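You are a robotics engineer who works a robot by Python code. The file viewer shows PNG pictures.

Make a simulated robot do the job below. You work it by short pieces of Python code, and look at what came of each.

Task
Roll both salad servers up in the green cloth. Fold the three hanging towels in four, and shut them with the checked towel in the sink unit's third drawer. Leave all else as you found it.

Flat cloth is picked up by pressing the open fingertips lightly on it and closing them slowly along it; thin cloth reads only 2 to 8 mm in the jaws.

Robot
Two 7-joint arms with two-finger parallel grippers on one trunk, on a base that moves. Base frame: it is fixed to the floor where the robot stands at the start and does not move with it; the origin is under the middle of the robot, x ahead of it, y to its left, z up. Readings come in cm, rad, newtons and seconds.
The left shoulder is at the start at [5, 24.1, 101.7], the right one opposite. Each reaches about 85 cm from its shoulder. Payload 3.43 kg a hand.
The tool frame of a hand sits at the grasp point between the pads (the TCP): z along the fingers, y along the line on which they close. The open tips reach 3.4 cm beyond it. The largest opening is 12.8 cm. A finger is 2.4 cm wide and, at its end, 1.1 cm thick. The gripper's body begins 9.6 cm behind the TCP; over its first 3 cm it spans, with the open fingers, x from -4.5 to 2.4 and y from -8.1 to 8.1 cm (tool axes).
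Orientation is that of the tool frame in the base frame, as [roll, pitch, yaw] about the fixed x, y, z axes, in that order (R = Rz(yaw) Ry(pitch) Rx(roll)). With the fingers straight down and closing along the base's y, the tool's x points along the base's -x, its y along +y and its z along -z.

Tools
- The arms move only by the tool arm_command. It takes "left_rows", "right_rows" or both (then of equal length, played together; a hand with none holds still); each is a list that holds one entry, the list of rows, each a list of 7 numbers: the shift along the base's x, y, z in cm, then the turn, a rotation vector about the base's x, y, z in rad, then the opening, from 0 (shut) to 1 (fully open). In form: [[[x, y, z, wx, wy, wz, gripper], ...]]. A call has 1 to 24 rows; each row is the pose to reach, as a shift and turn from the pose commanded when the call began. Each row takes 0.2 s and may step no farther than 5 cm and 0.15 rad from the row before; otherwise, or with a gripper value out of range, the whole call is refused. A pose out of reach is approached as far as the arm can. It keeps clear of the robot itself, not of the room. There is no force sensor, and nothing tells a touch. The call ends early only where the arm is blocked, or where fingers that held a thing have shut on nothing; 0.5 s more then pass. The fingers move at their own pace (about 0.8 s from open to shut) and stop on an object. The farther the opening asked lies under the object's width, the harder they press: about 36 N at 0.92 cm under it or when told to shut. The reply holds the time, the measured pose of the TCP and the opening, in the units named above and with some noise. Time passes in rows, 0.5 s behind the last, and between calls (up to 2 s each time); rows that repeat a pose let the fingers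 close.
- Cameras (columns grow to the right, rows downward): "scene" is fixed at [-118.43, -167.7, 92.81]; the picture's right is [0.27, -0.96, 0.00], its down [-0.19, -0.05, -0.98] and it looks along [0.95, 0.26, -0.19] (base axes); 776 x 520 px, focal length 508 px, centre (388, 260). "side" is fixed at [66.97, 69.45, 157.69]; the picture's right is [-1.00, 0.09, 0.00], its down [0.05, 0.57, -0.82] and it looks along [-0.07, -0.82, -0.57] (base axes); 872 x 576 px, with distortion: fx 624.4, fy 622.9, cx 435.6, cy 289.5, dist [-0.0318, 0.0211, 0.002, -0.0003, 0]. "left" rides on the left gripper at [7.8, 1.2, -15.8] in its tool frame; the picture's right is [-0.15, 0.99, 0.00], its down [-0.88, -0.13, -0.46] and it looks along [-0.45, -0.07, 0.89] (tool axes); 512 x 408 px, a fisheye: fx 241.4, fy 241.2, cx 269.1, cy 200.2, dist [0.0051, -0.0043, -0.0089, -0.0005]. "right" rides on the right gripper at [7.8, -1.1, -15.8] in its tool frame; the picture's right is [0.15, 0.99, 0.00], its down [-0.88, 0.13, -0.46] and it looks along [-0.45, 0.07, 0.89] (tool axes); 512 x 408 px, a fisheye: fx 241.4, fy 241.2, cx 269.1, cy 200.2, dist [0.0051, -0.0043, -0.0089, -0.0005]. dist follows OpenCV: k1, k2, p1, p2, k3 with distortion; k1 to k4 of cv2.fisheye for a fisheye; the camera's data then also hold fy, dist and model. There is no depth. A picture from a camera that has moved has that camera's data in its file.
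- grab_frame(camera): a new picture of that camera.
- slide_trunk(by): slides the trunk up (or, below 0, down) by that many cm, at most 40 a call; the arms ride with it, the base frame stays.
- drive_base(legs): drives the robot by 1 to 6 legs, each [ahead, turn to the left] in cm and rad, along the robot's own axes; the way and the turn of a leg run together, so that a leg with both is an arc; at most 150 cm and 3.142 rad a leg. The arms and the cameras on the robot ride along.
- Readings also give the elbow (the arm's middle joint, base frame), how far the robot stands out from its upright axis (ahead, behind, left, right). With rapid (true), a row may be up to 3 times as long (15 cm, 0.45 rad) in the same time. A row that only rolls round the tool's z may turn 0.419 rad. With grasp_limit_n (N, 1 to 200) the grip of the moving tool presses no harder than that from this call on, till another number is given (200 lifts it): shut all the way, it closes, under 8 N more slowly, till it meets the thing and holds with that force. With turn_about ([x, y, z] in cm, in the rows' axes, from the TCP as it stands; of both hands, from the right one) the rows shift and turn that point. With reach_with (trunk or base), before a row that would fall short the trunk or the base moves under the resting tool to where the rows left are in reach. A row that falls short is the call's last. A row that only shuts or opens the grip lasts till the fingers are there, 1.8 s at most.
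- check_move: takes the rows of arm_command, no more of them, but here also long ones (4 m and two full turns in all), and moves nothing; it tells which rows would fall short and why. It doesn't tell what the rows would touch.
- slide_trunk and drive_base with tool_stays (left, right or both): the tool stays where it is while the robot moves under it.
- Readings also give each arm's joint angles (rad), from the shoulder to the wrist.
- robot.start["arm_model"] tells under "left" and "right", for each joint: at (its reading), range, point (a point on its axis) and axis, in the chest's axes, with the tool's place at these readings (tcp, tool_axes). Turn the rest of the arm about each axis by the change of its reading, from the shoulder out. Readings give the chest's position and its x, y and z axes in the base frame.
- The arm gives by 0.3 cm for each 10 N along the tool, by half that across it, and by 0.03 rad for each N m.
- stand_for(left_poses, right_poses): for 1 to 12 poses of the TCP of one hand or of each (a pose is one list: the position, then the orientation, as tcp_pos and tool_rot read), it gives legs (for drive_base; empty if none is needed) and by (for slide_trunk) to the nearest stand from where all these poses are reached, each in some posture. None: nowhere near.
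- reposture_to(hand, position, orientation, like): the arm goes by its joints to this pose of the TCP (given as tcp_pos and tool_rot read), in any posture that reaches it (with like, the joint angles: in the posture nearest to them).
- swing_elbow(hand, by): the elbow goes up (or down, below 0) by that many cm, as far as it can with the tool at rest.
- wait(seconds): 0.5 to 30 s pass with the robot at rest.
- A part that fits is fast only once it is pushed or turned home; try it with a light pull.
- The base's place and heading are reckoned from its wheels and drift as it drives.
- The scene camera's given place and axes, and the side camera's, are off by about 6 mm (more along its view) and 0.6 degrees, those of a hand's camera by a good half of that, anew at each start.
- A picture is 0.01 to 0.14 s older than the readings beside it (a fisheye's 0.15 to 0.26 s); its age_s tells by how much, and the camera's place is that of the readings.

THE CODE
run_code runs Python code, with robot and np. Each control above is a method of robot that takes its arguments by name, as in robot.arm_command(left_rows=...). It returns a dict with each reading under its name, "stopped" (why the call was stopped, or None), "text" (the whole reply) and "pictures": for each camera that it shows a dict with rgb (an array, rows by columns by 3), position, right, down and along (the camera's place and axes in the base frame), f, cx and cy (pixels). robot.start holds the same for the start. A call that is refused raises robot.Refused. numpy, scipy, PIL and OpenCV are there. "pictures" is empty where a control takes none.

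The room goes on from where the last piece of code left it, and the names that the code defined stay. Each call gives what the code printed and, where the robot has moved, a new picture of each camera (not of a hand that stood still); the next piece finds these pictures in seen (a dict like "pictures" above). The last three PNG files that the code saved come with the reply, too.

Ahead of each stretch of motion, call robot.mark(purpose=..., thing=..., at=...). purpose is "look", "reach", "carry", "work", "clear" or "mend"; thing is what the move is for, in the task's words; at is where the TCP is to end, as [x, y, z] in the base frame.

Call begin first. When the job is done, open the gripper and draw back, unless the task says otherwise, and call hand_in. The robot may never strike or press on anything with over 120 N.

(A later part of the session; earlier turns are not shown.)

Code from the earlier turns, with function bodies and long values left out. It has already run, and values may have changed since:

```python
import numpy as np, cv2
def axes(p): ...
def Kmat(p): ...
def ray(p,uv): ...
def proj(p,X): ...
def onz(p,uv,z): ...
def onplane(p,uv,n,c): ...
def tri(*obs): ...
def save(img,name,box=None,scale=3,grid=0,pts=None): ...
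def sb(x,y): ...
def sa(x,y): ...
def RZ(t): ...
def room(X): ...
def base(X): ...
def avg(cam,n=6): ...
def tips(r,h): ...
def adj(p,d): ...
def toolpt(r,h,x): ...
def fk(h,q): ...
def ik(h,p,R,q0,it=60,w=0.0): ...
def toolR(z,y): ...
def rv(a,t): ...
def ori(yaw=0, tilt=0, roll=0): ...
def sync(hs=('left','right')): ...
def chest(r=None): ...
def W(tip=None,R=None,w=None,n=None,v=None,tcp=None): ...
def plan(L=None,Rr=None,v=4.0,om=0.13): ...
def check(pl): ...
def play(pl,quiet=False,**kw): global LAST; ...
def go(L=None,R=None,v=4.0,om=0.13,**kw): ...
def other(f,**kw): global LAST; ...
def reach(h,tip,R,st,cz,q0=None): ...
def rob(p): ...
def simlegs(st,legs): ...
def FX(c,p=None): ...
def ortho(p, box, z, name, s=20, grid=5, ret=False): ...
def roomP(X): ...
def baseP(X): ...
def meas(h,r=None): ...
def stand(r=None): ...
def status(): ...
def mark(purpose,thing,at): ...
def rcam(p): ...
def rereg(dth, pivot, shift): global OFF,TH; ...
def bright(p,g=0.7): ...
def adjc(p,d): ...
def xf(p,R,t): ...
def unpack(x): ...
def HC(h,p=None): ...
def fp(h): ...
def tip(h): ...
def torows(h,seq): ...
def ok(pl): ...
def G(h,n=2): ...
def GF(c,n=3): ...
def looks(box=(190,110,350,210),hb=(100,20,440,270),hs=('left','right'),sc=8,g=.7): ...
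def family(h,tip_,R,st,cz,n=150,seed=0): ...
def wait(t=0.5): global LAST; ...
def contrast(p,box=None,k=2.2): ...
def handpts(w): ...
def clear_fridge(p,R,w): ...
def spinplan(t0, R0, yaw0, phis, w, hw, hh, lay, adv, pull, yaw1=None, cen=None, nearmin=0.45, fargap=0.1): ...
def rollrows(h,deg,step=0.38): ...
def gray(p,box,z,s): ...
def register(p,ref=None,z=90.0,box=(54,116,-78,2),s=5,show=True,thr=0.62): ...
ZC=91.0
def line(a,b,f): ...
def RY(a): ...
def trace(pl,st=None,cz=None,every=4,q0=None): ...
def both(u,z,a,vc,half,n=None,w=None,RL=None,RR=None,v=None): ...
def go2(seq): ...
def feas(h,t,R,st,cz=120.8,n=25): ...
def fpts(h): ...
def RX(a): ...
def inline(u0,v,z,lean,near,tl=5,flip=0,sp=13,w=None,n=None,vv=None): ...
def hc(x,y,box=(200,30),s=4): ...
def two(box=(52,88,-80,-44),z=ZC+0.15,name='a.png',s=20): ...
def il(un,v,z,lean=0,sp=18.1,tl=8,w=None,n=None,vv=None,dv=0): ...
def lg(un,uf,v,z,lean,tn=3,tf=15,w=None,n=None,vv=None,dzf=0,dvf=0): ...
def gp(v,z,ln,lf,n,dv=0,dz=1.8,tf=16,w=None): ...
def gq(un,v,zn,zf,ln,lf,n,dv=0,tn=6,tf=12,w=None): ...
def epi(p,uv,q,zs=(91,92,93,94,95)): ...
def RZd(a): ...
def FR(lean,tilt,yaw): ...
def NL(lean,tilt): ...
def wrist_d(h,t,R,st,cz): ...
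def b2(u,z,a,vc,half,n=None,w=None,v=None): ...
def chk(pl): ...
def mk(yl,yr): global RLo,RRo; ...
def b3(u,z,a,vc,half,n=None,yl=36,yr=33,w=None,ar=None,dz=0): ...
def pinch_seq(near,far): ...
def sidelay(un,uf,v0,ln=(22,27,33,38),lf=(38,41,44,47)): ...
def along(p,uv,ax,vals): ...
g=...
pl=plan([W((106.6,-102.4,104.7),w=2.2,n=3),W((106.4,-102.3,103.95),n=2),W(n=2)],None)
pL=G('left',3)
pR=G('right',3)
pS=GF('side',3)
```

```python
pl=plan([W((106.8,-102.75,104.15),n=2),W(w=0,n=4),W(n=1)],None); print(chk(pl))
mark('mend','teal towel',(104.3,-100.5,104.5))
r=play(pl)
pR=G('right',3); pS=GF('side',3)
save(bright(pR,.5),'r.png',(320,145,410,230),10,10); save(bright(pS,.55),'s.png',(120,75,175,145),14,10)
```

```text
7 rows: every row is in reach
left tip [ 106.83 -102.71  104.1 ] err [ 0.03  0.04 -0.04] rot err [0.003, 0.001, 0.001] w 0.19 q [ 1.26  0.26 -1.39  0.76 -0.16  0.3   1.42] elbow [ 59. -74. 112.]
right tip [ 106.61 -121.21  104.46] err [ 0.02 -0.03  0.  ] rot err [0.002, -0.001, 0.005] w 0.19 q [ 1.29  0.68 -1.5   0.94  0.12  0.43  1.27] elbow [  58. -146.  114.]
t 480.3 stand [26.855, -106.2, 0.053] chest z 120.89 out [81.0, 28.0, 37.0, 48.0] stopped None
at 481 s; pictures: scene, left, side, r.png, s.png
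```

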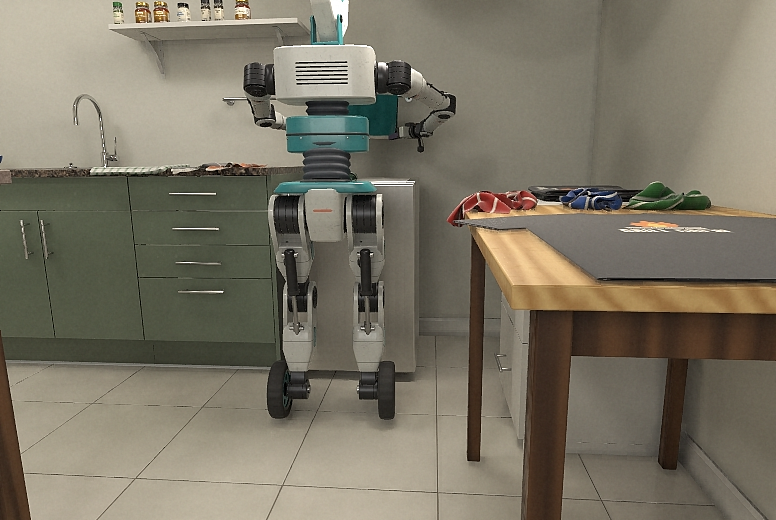

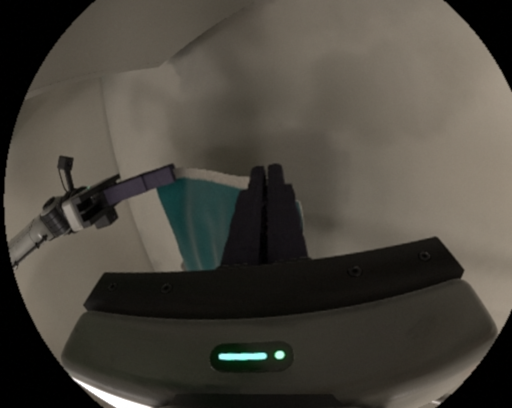

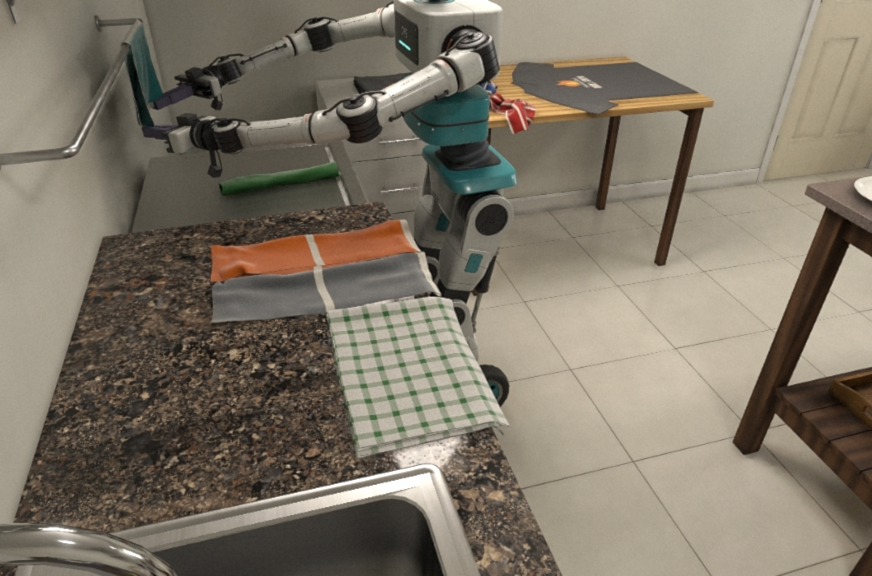

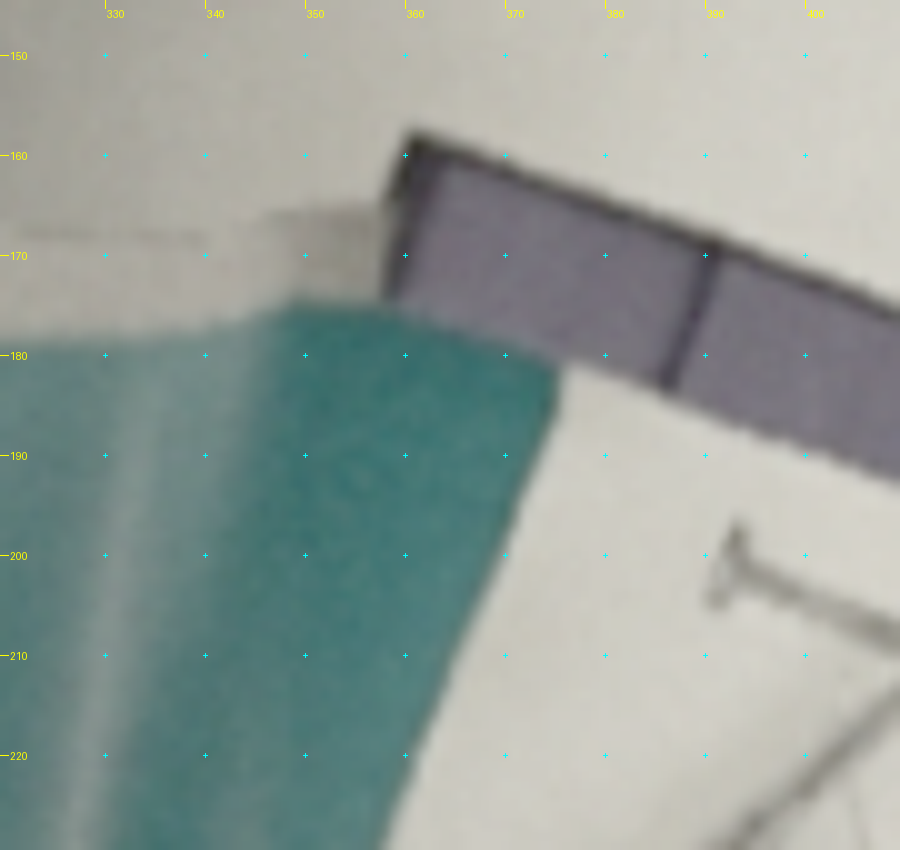

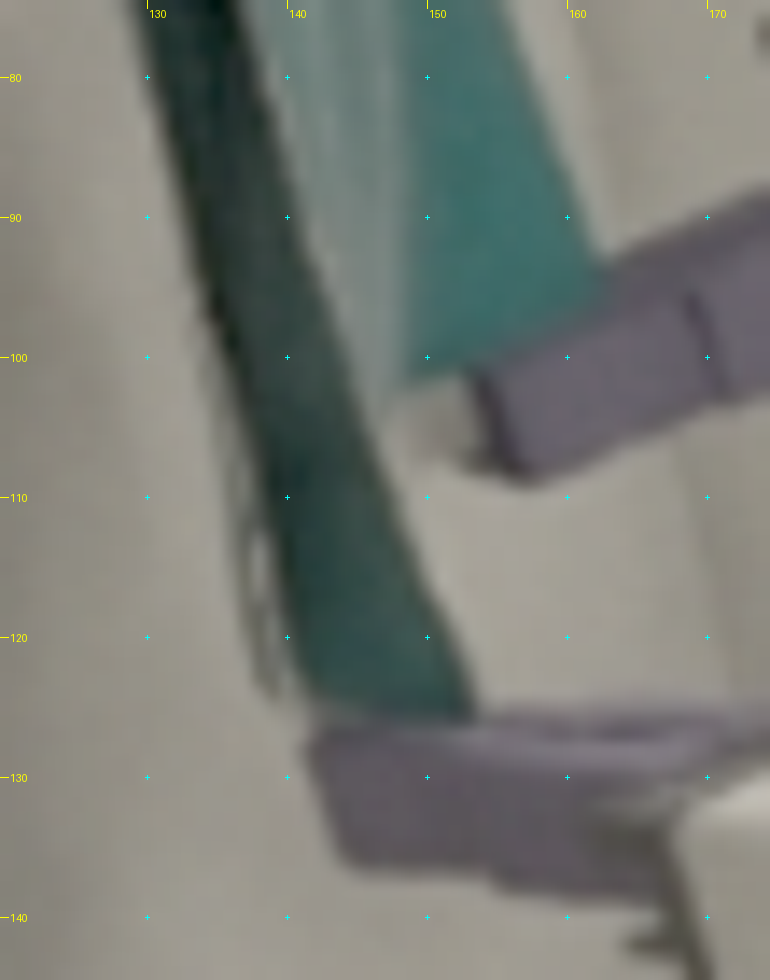

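```python
vc=-111.9; H=9.35
pull=[b3(99,107,4,vc,H,4,yr=20,yl=24),b3(92,115,16,vc,H,4,yr=16,yl=20),b3(85,133,35,vc,H,7,yr=24,yl=26),b3(77,149,35,vc,H,7,yr=28,yl=30),b3(73,143,42,-109,H,4,yr=33,yl=35),(W(n=1),W(n=1))]
pl=go2(pull); s=chk(pl); print(s)
if 'every row' in s:
    mark('carry','teal towel',(71,-98,145))
    r=play(pl)
    looks(box=None)
legs=[[0,1.75],[32,0],[9.6,-1.77]]
P=simlegs(stand(),legs); print(np.round(P[[49,99,149]],2)); print('min dist to handle',np.min(np.hypot(P[:,0]-51.9,P[:,1]+84.6)))
```

```text
27 rows: every row is in reach
left tip [ 72.91 -99.62 142.69] err [-0.08  0.03 -0.31] rot err [0.004, -0.001, -0.006] w 0.19 q [ 2.26  0.6  -1.18  1.48  1.94 -1.45  0.8 ] elbow [ 50. -65. 138.]
right tip [  72.84 -118.34  142.85] err [-0.15  0.   -0.14] rot err [-0.004, -0.002, 0.009] w 0.19 q [ 2.15  0.75 -0.92  1.54  1.82 -1.72  0.82] elbow [  53. -149.  135.]
t 487.1 stand [26.855, -106.2, 0.053] chest z 120.93 out [48.0, 28.0, 47.0, 52.0] stopped None
[[  26.85 -106.2     1.8 ]
 [  19.5   -75.06    1.8 ]
 [  24.6   -68.39    0.03]]
min dist to handle 29.338529687441756
at 489 s; pictures: scene, right, left, side, h.png
```

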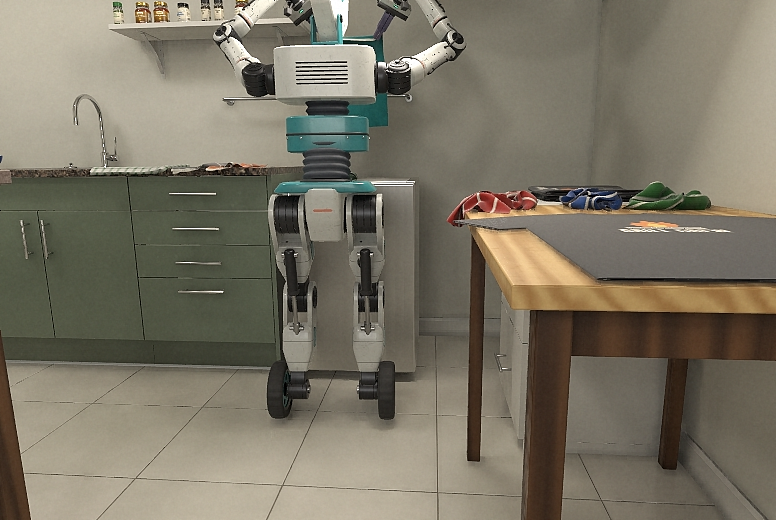

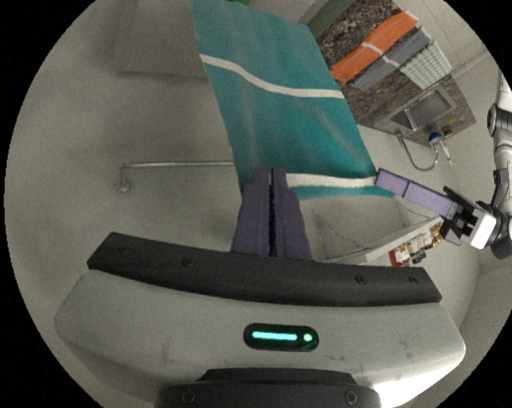

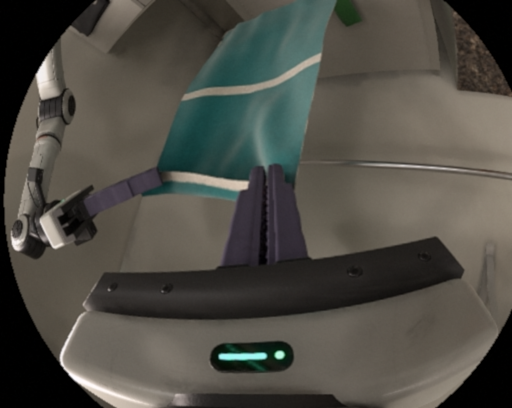

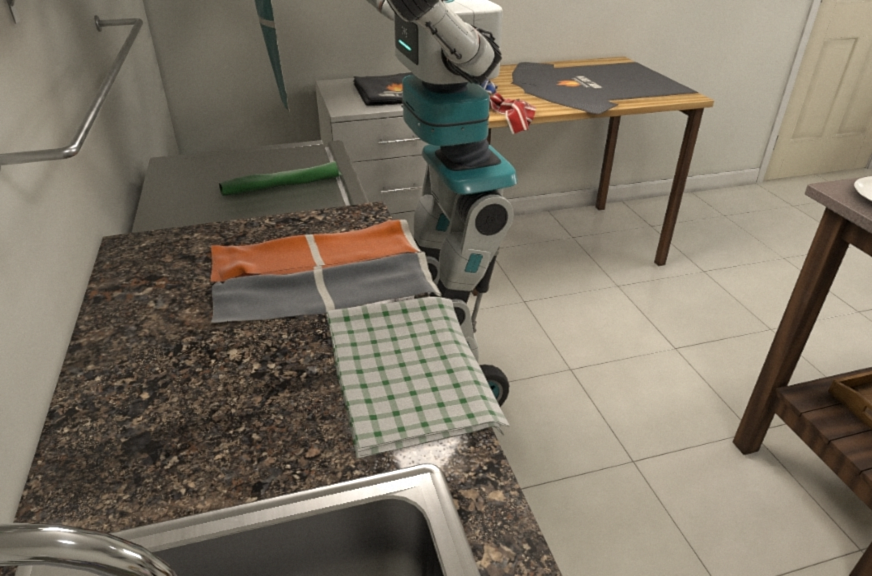

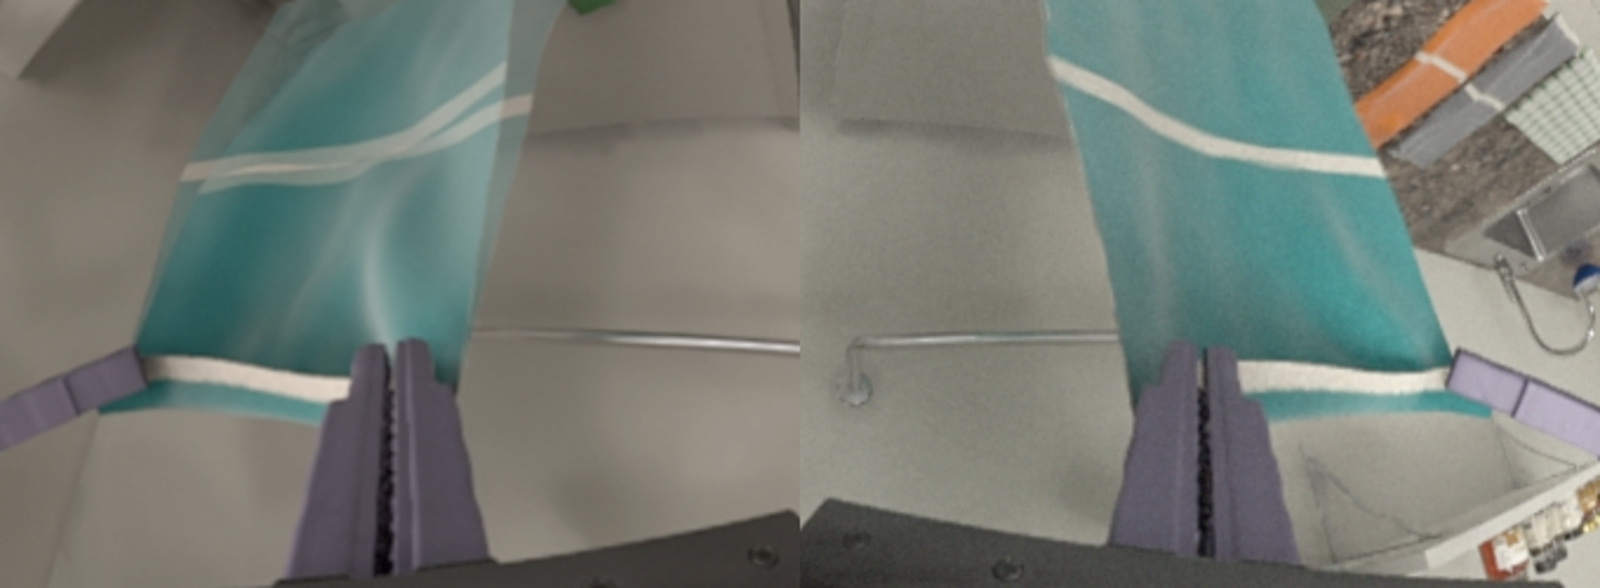

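```python
mark('carry','teal towel',(69,-60,145))
r=other(robot.drive_base,legs=legs)
pL=G('left',2); pR=G('right',2)
a=register(pL,z=ZC,box=(60,114,-76,-4),thr=0.5); b=register(pR,z=ZC,box=(60,114,-76,-4),thr=0.5)
```

```text
left tip [ 68.34 -62.11 142.75] err [0. 0. 0.] rot err [0.0, 0.0, 0.0] w 0.19 q [ 2.26  0.6  -1.18  1.47  1.94 -1.46  0.8 ] elbow [ 45. -27. 138.]
right tip [ 68.36 -81.04 142.85] err [0. 0. 0.] rot err [0.0, 0.0, 0.0] w 0.19 q [ 2.14  0.75 -0.92  1.54  1.82 -1.72  0.82] elbow [  49. -111.  135.]
t 500.1 stand [22.219, -69.03, 0.059] chest z 120.93 out [48.0, 28.0, 47.0, 52.0] stopped None
n 167 127 centre [101.98 -50.52] shift [1.46 0.22] rot 0.0017 scale 1.0018 dz -0.11
n 217 83 centre [ 84.82 -26.63] shift [1.04 0.01] rot 0.0035 scale 0.998 dz 0.12
at 501 s; pictures: scene, right, left, side
```

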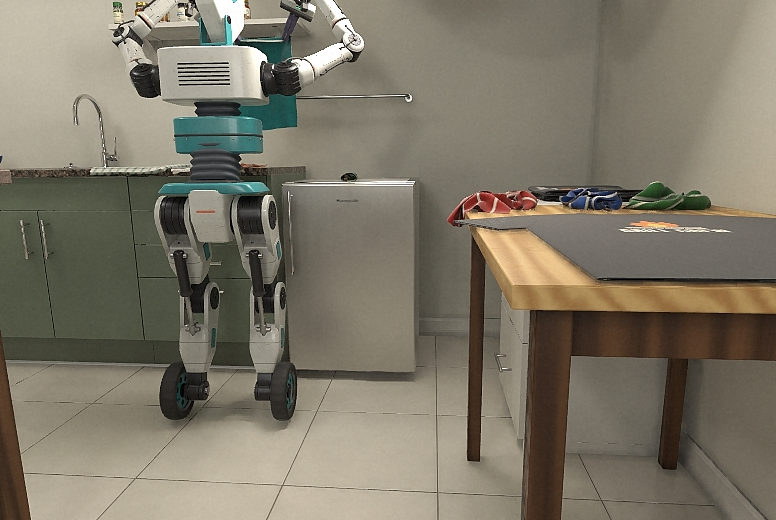

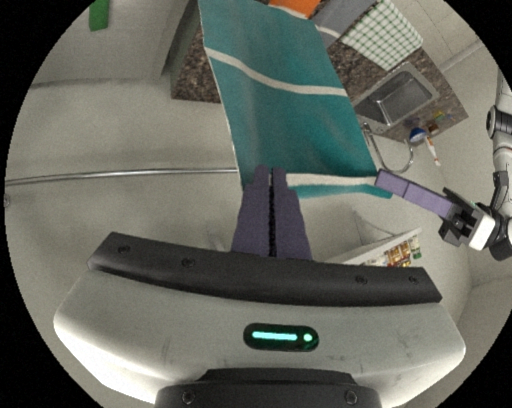

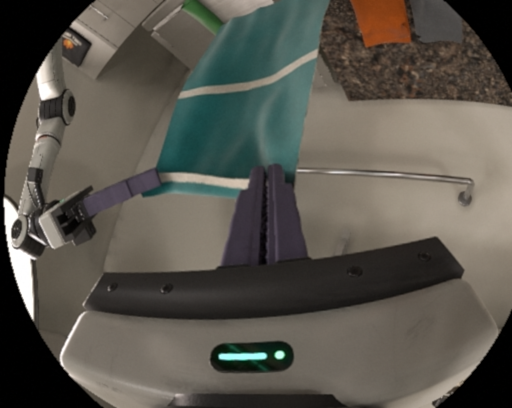

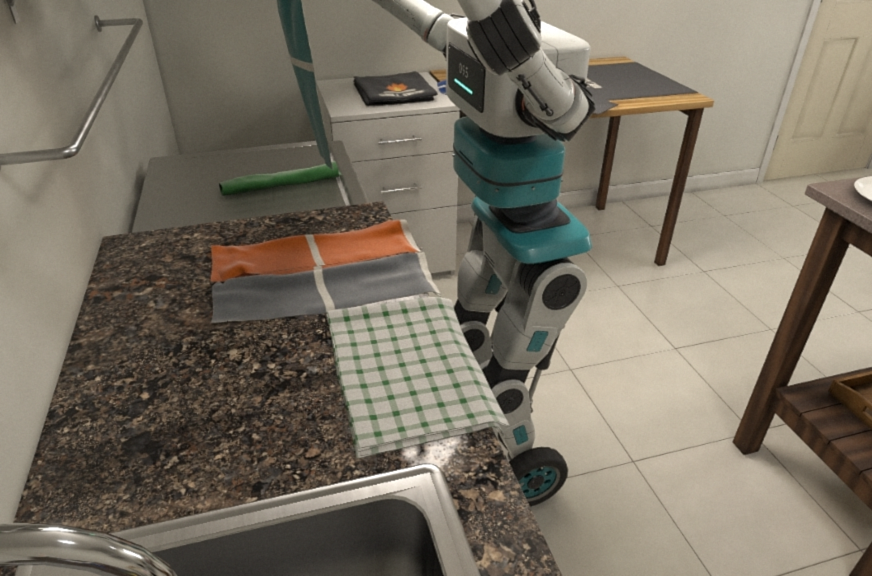

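```python
rereg(0.002,np.array([95.,-42.]),np.array([1.3,0.12])); print(stand())
vc=-68.3; H=9.35
for ut,at in ((96,35),(95.5,42),(94.5,45),(93.5,50)):
    go=[b3(ut-4,134,at,vc,H,7),b3(ut,129.5,at,vc,H,3)]
    lay=[b3(ut-3,126,at+6,vc,H,2),b3(74,111,72,vc,H,8),b3(54.6,94,90,vc,H,8)]
    print(ut,at,chk(go2(go+lay)))
st=stand()
for nm,h,t,R in (('far pinch','right',(94.5,-68.3,91.3),ori(0,22)),('far pinch','right',(94.5,-68.3,91.3),ori(0,26)),('far hang','right',(92,-63.5,103.7),RX(38)@ori(0,27)),('near end','left',(53.6,-75.4,92.6),RX(25)@ori(0,0))):
    print(nm,round(wrist_d(h,t,R,st,120.8),1),feas(h,t,R,st))
```

```text
(np.float64(23.573560119776328), np.float64(-69.05583953297867), np.float64(0.06065116775162602))
96 35 28 rows: every row is in reach
95.5 42 28 rows: every row is in reach
94.5 45 28 rows: every row is in reach
93.5 50 28 rows: every row is in reach
far pinch 59.8 0.2
far pinch 58.3 0.38
far hang 51.8 0.78
near end 49.9 None
at 501 s; pictures: scene, side
```

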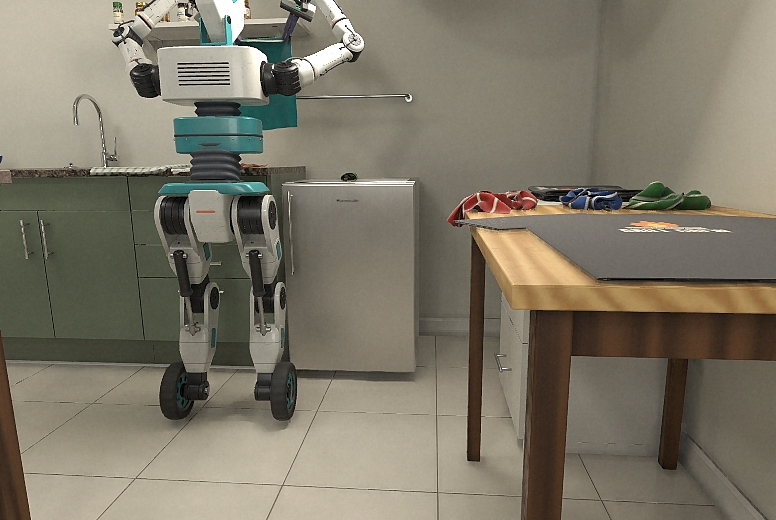

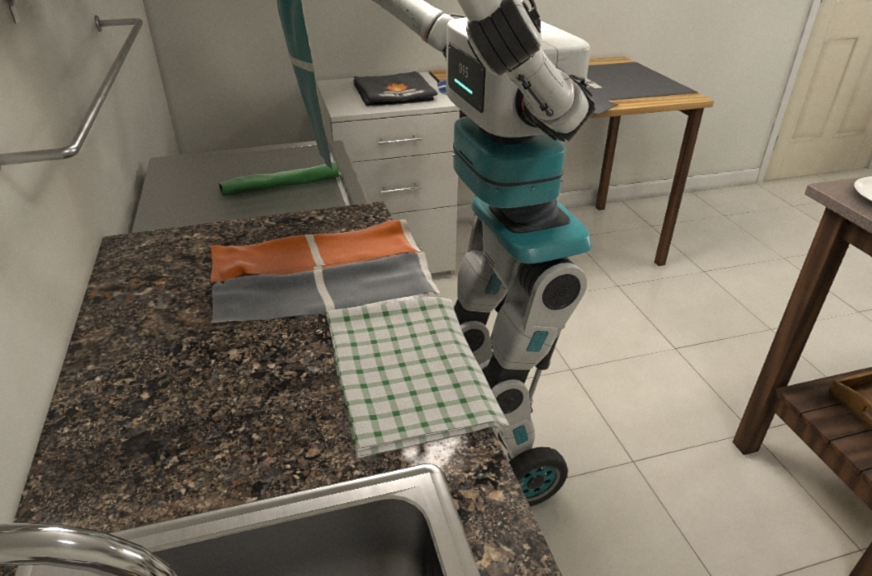

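```python
for v,z in ((-63.8,103.4),(-67,101),(-72,96.3),(-75.4,92.6)):
    print(v,[(ln,feas('left',(53.8,v,z),RX(ln)@ori(0,0),st,n=40)) for ln in (0,8,15,22,28)])
```

```text
-63.8 [(0, 0.43), (8, 0.52), (15, 0.48), (22, 0.37), (28, 0.28)]
-67 [(0, 0.48), (8, 0.43), (15, 0.34), (22, 0.28), (28, 0.18)]
-72 [(0, 0.36), (8, 0.3), (15, 0.24), (22, 0.15), (28, 0.06)]
-75.4 [(0, 0.37), (8, 0.25), (15, 0.15), (22, 0.05), (28, None)]
at 501 s; pictures: none, as the robot has not moved
```

```python
go=[b3(88,136,42,vc,H,7),b3(95.5,130.5,42,vc,H,6),(W(n=2),W(n=2))]
pl=go2(go); print(chk(pl))
mark('carry','teal towel',(93.6,-57,132.5))
r=play(pl)
```

```text
15 rows: every row is in reach
left tip [ 95.48 -59.06 130.48] err [-0.01 -0.11 -0.02] rot err [-0.0, -0.001, -0.003] w 0.19 q [ 1.93  0.2  -1.2   0.5   1.82 -1.3   0.  ] elbow [ 55. -39. 132.]
right tip [ 95.46 -77.66 130.5 ] err [-0.03 -0.02 -0.  ] rot err [0.0, -0.002, 0.004] w 0.19 q [ 1.86  0.41 -1.06  0.84  1.57 -1.36  0.25] elbow [  58. -102.  130.]
t 504.0 stand [23.574, -69.056, 0.061] chest z 120.97 out [74.0, 28.0, 35.0, 42.0] stopped None
at 504 s; pictures: scene, right, left, side
```

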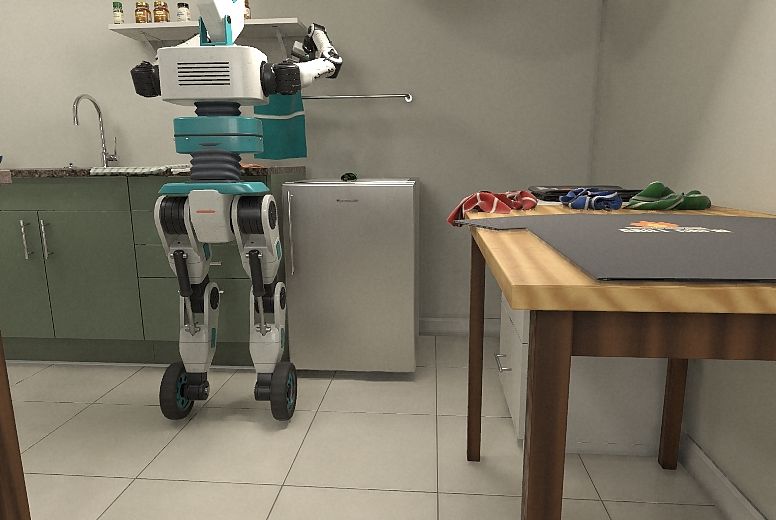

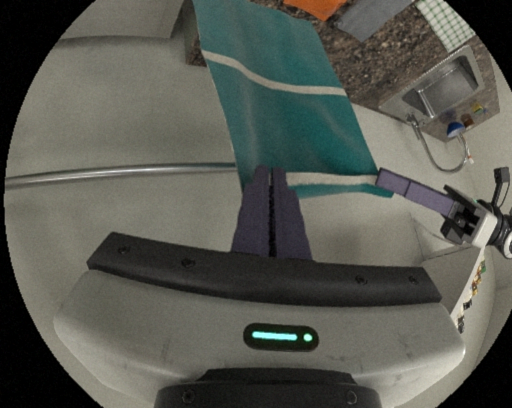

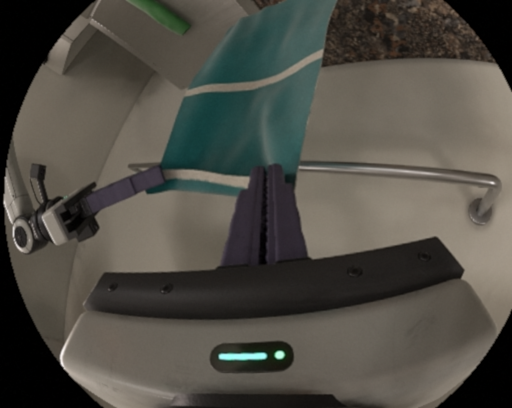

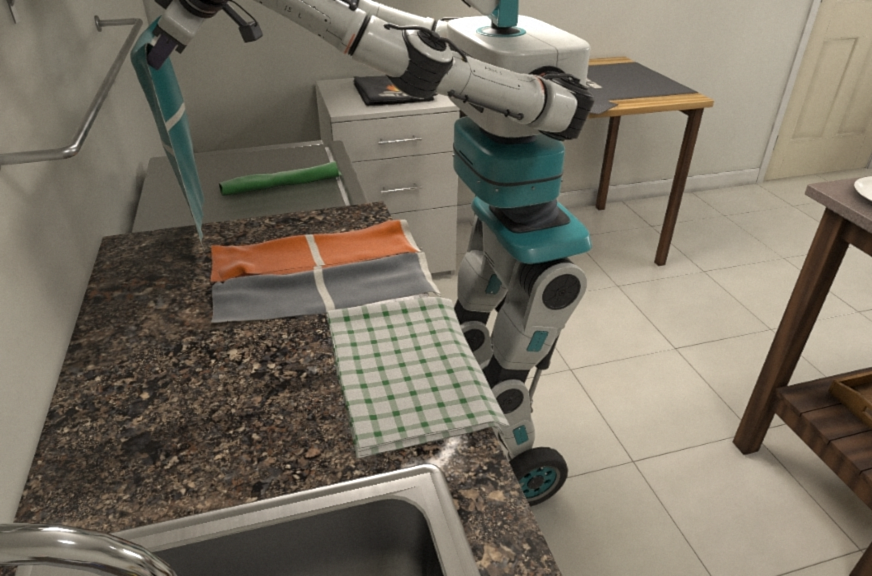

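```python
pL=G('left',3); pR=G('right',3); pS=GF('side',3); pC=GF('scene',3)
save(bright(pS,.6),'s.png',(160,170,260,290),9,10); save(bright(pC,.7),'c.png',(240,130,330,180),14,10)
```

```text
at 508 s; pictures: s.png, c.png
```

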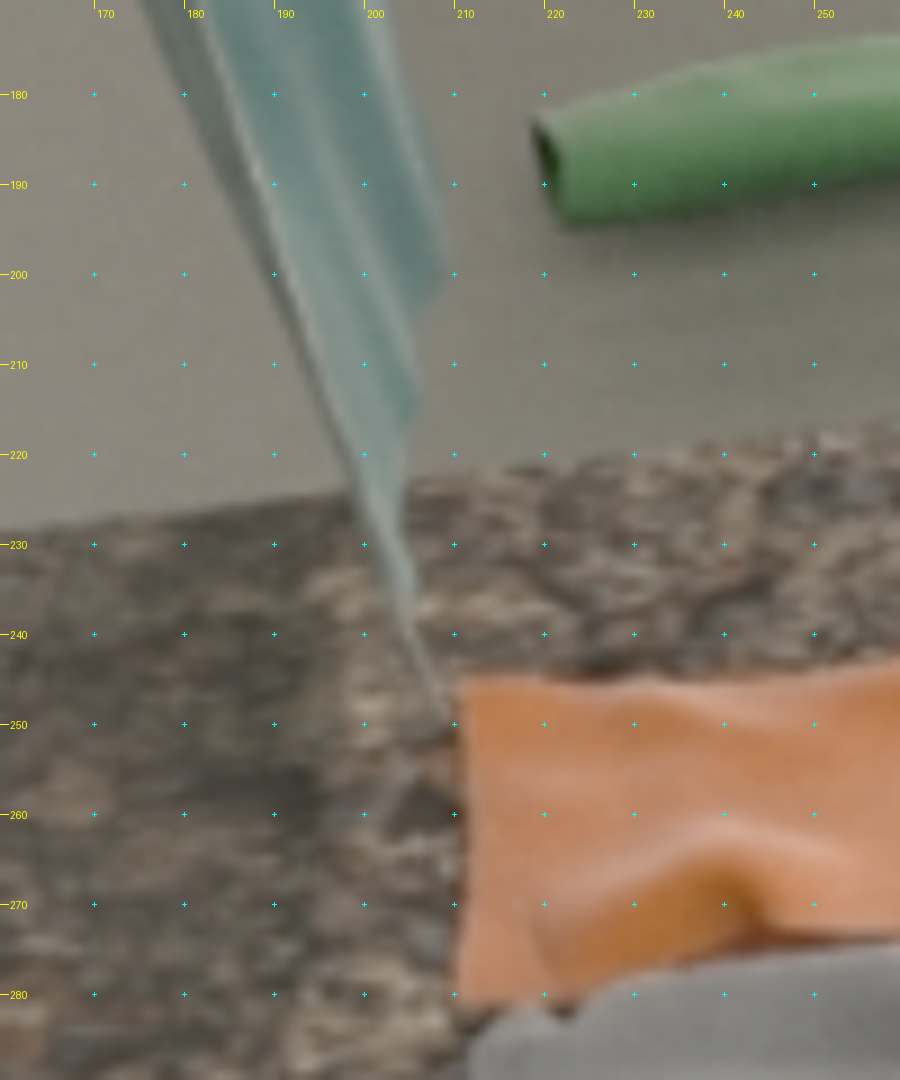

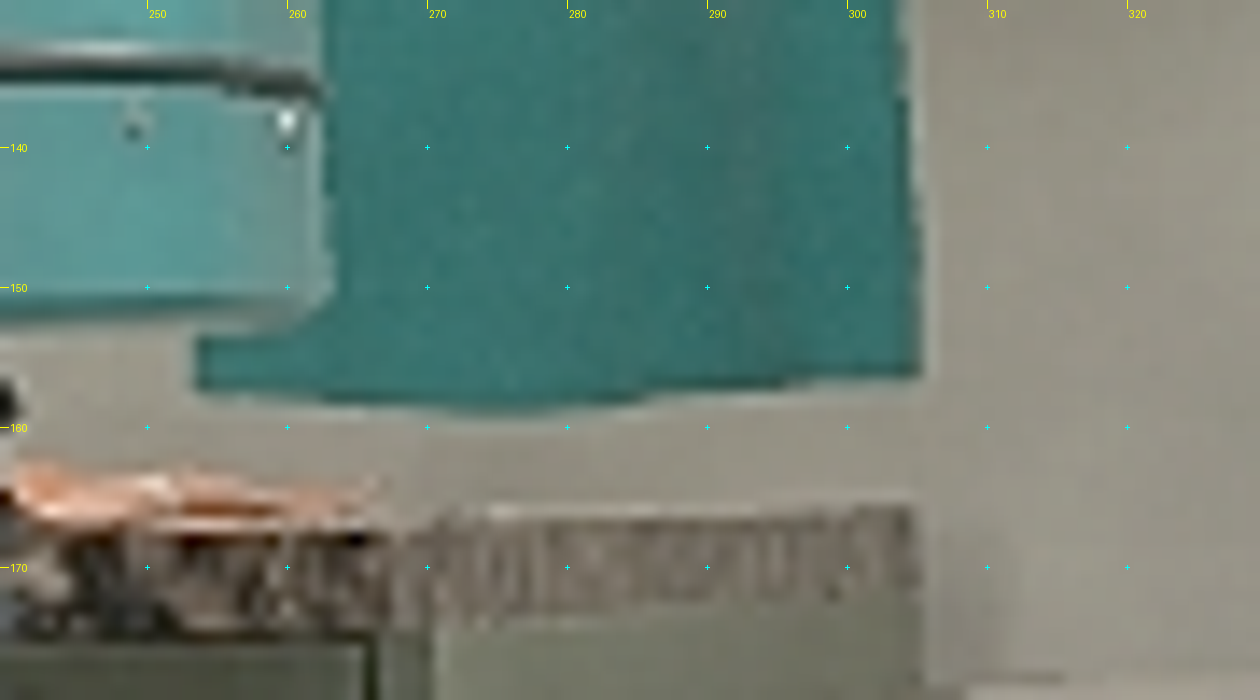

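```python
a=tri((pS,(209,249)),(pC,(253.3,157.5))); b=tri((pS,(209.5,200.5)),(pC,(305.3,156.5))); print(a,b)
vc=-68.3-((a[0][1]+b[0][1])/2+68.3)*0.7; print(vc)
for ut,at in ((97.2,40),(96.6,42),(96,42)):
    lay=[b3(ut,128,at,vc,H,3),b3(ut-3.2,124.6,at+7,vc,H,3),b3(74,110,73,vc,H,8),
         (W((54.6,vc+H,94.6),RY(90)@ori(-36,84),n=8),W((54.6,vc-H,93),RY(90)@ori(33,84),n=8)),(W(n=1),W(n=1))]
    pl=go2(lay); s=chk(pl); s2=chk(go2(lay[:2])); print(ut,s,s2)
    if 'every row' in s and 'every row' in s2: break
else: raise SystemExit
mark('carry','teal towel',(54.6,vc+H+2,97.3))
r=play(pl)
pS=GF('side',3); pC=GF('scene',3)
ortho(pS,(46,102,-86,-44),91.2,'s.png',s=18)
save(bright(pC,.7),'c.png',(230,145,320,185),16,10)
looks(box=None,hb=(60,40,480,270))
```

```text
(array([ 93.22, -56.46,  95.07]), [0.07, 0.07]) (array([ 93.86, -81.31,  94.58]), [0.86, 0.86])
-67.89049999999999
97.2 23 rows: every row is in reach 6 rows: every row is in reach
left tip [ 54.57 -58.63  94.6 ] err [-0.04 -0.09  0.  ] rot err [-0.001, -0.005, -0.002] w 0.19 q [ 1.36  1.08 -1.5   2.22  1.85 -1.05  0.93] elbow [ 42. -17. 118.]
right tip [ 54.55 -77.23  93.03] err [-0.05 -0.    0.02] rot err [0.003, -0.003, 0.005] w 0.19 q [ 1.1   1.14 -1.26  2.32  1.68 -1.12  1.1 ] elbow [  45. -119.  115.]
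t 513.2 stand [23.574, -69.056, 0.061] chest z 120.89 out [40.0, 28.0, 56.0, 58.0] stopped None
at 514 s; pictures: scene, right, left, side, s.png, c.png, h.png
```

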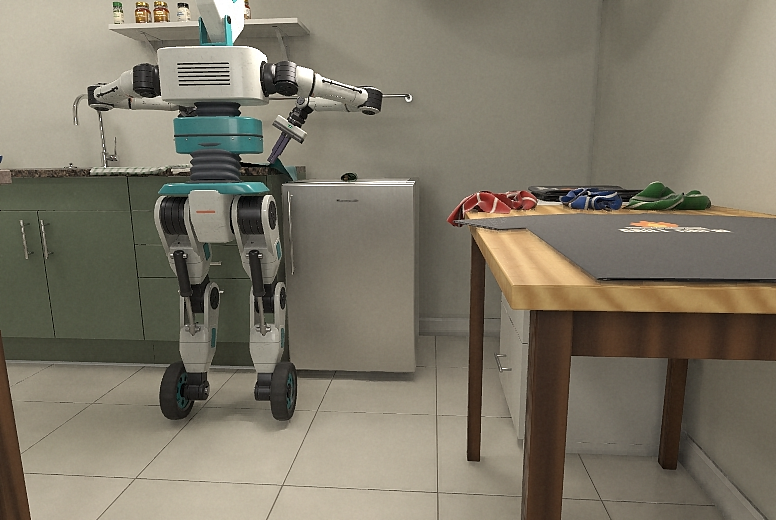

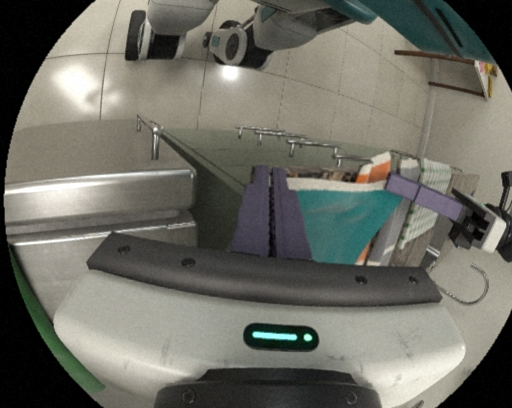

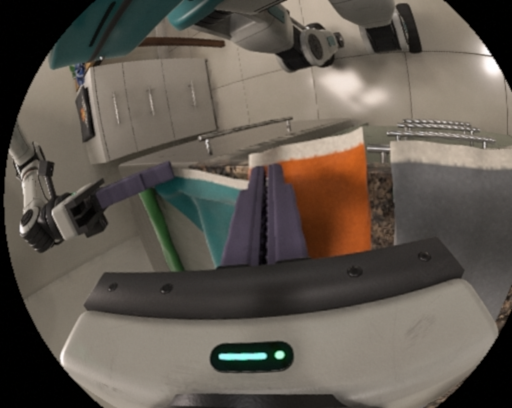

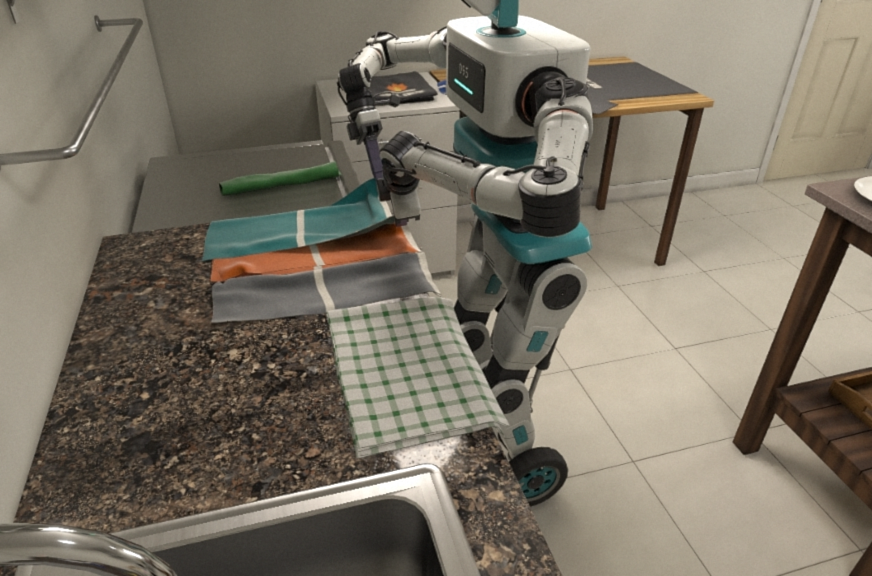

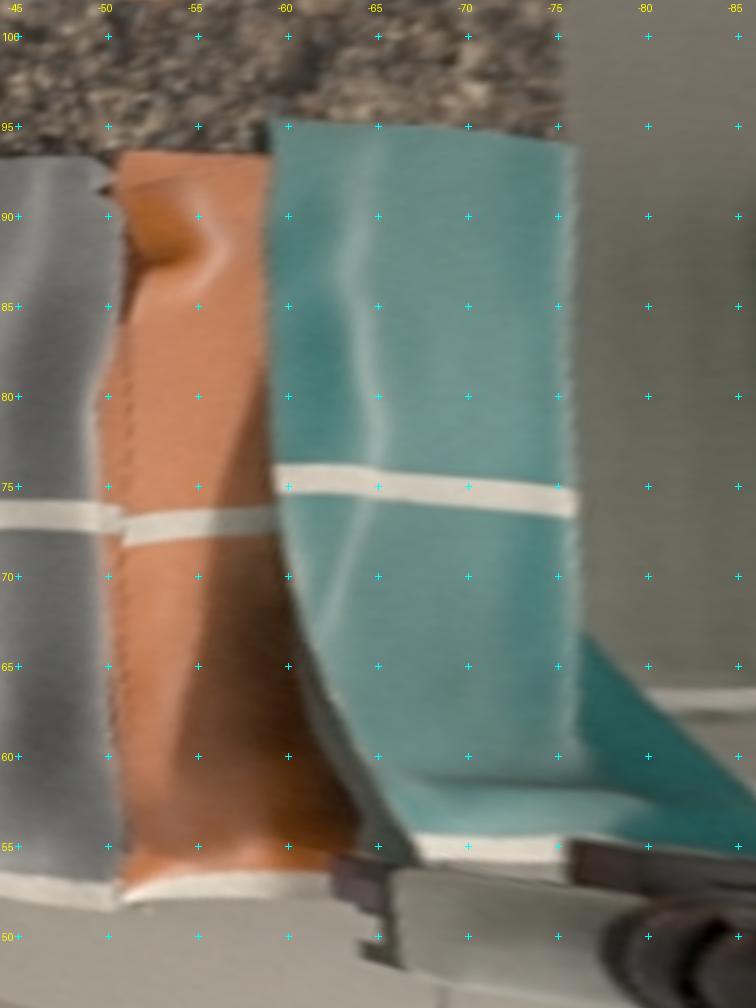

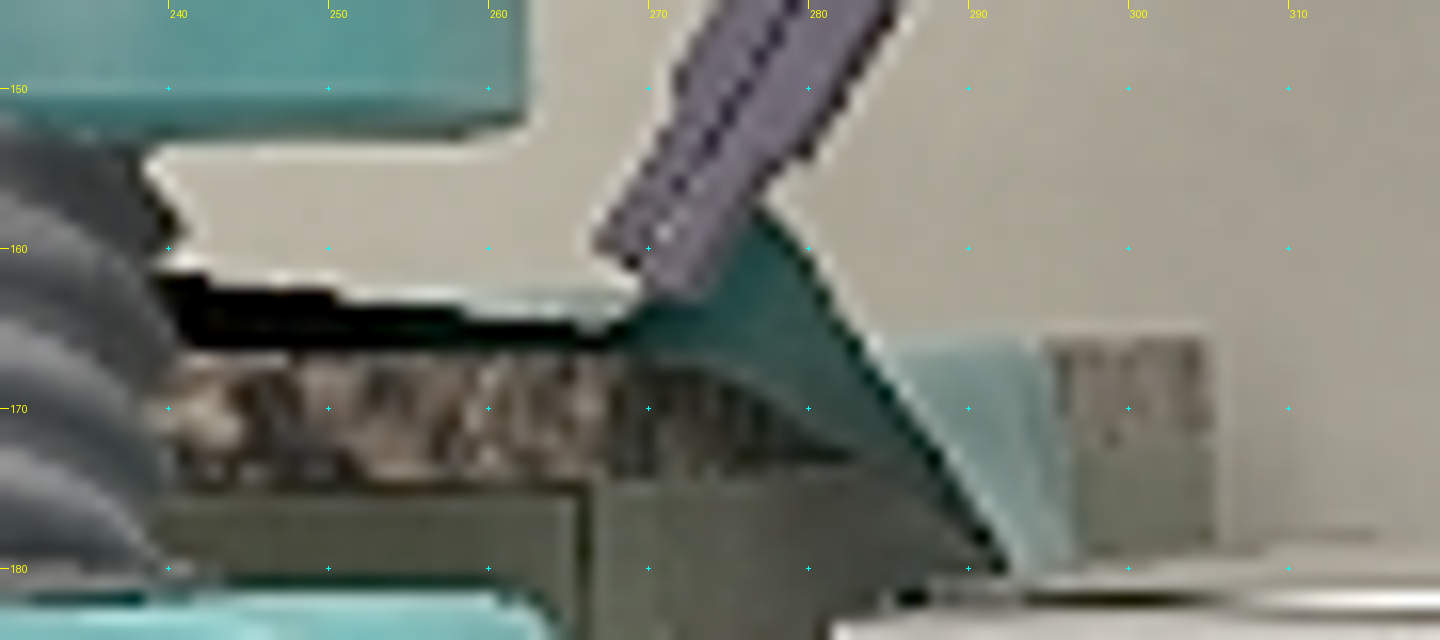

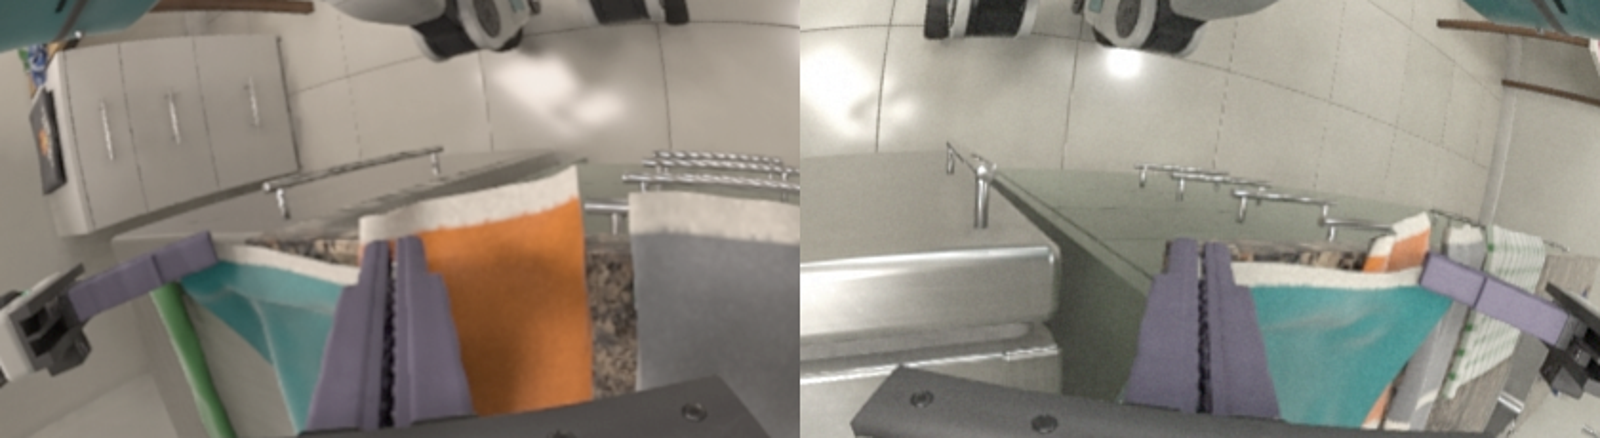

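```python
vl,vr=vc+H,vc-H
seq=[(W((54.6,vl+.5,94.4),w=1.8,n=3),W((54.6,vr-.4,92.8),w=1.8,n=3)),
     (W((54.4,vl+3.7,97.7),n=2),W((54.6,vr-4.9,95.7),n=2)),
     (W((55.3,-59.5,100),RX(-18)@ori(0,0),w=3.8,n=4),W((70,-78,99.5),RX(20)@ori(0,8),w=3.8,n=4)),
     (W((56.3,-68.8,97),ori(0,2),n=6),W((91,-70,97),ori(0,25),n=6)),(W(n=1),W(n=1))]
pl=go2(seq); s=chk(pl); print(s)
assert 'every row' in s
mark('reach','teal towel',(56.3,-68.8,100.4))
r=play(pl)
pS=GF('side',3); pL=G('left',3); pR=G('right',3)
a=register(pL,z=ZC,box=(55,100,-76,-4),thr=0.55); b=register(pR,z=ZC,box=(70,115,-76,-30),thr=0.55)
ortho(pS,(46,102,-86,-44),91.2,'s.png',s=18)
ortho(pL,(46,76,-86,-46),91.15,'a.png',s=25)
ortho(pR,(66,102,-86,-46),91.15,'b.png',s=25)
```

```text
17 rows: every row is in reach
left tip [ 56.27 -68.92  97.01] err [-0.02 -0.13  0.01] rot err [0.004, 0.002, -0.005] w 3.79 q [ 1.74  0.18 -1.62  1.95  1.69 -1.5   1.7 ] elbow [ 57. -39. 126.]
right tip [ 90.99 -69.95  96.98] err [ 0.    0.06 -0.01] rot err [-0.0, 0.003, -0.003] w 3.79 q [ 1.53  0.15 -1.48  1.06  1.14 -1.39  0.99] elbow [ 61. -93. 120.]
t 518.2 stand [23.574, -69.056, 0.061] chest z 120.83 out [68.0, 28.0, 33.0, 33.0] stopped None
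n 75 43 centre [ 87.21 -23.81] shift [-0.34  0.15] rot -0.0014 scale 0.9928 dz 0.18
n 83 64 centre [105.34 -46.12] shift [-0.11  0.05] rot 0.0036 scale 0.991 dz 0.19
at 518 s; pictures: scene, right, left, side, s.png, a.png, b.png
```

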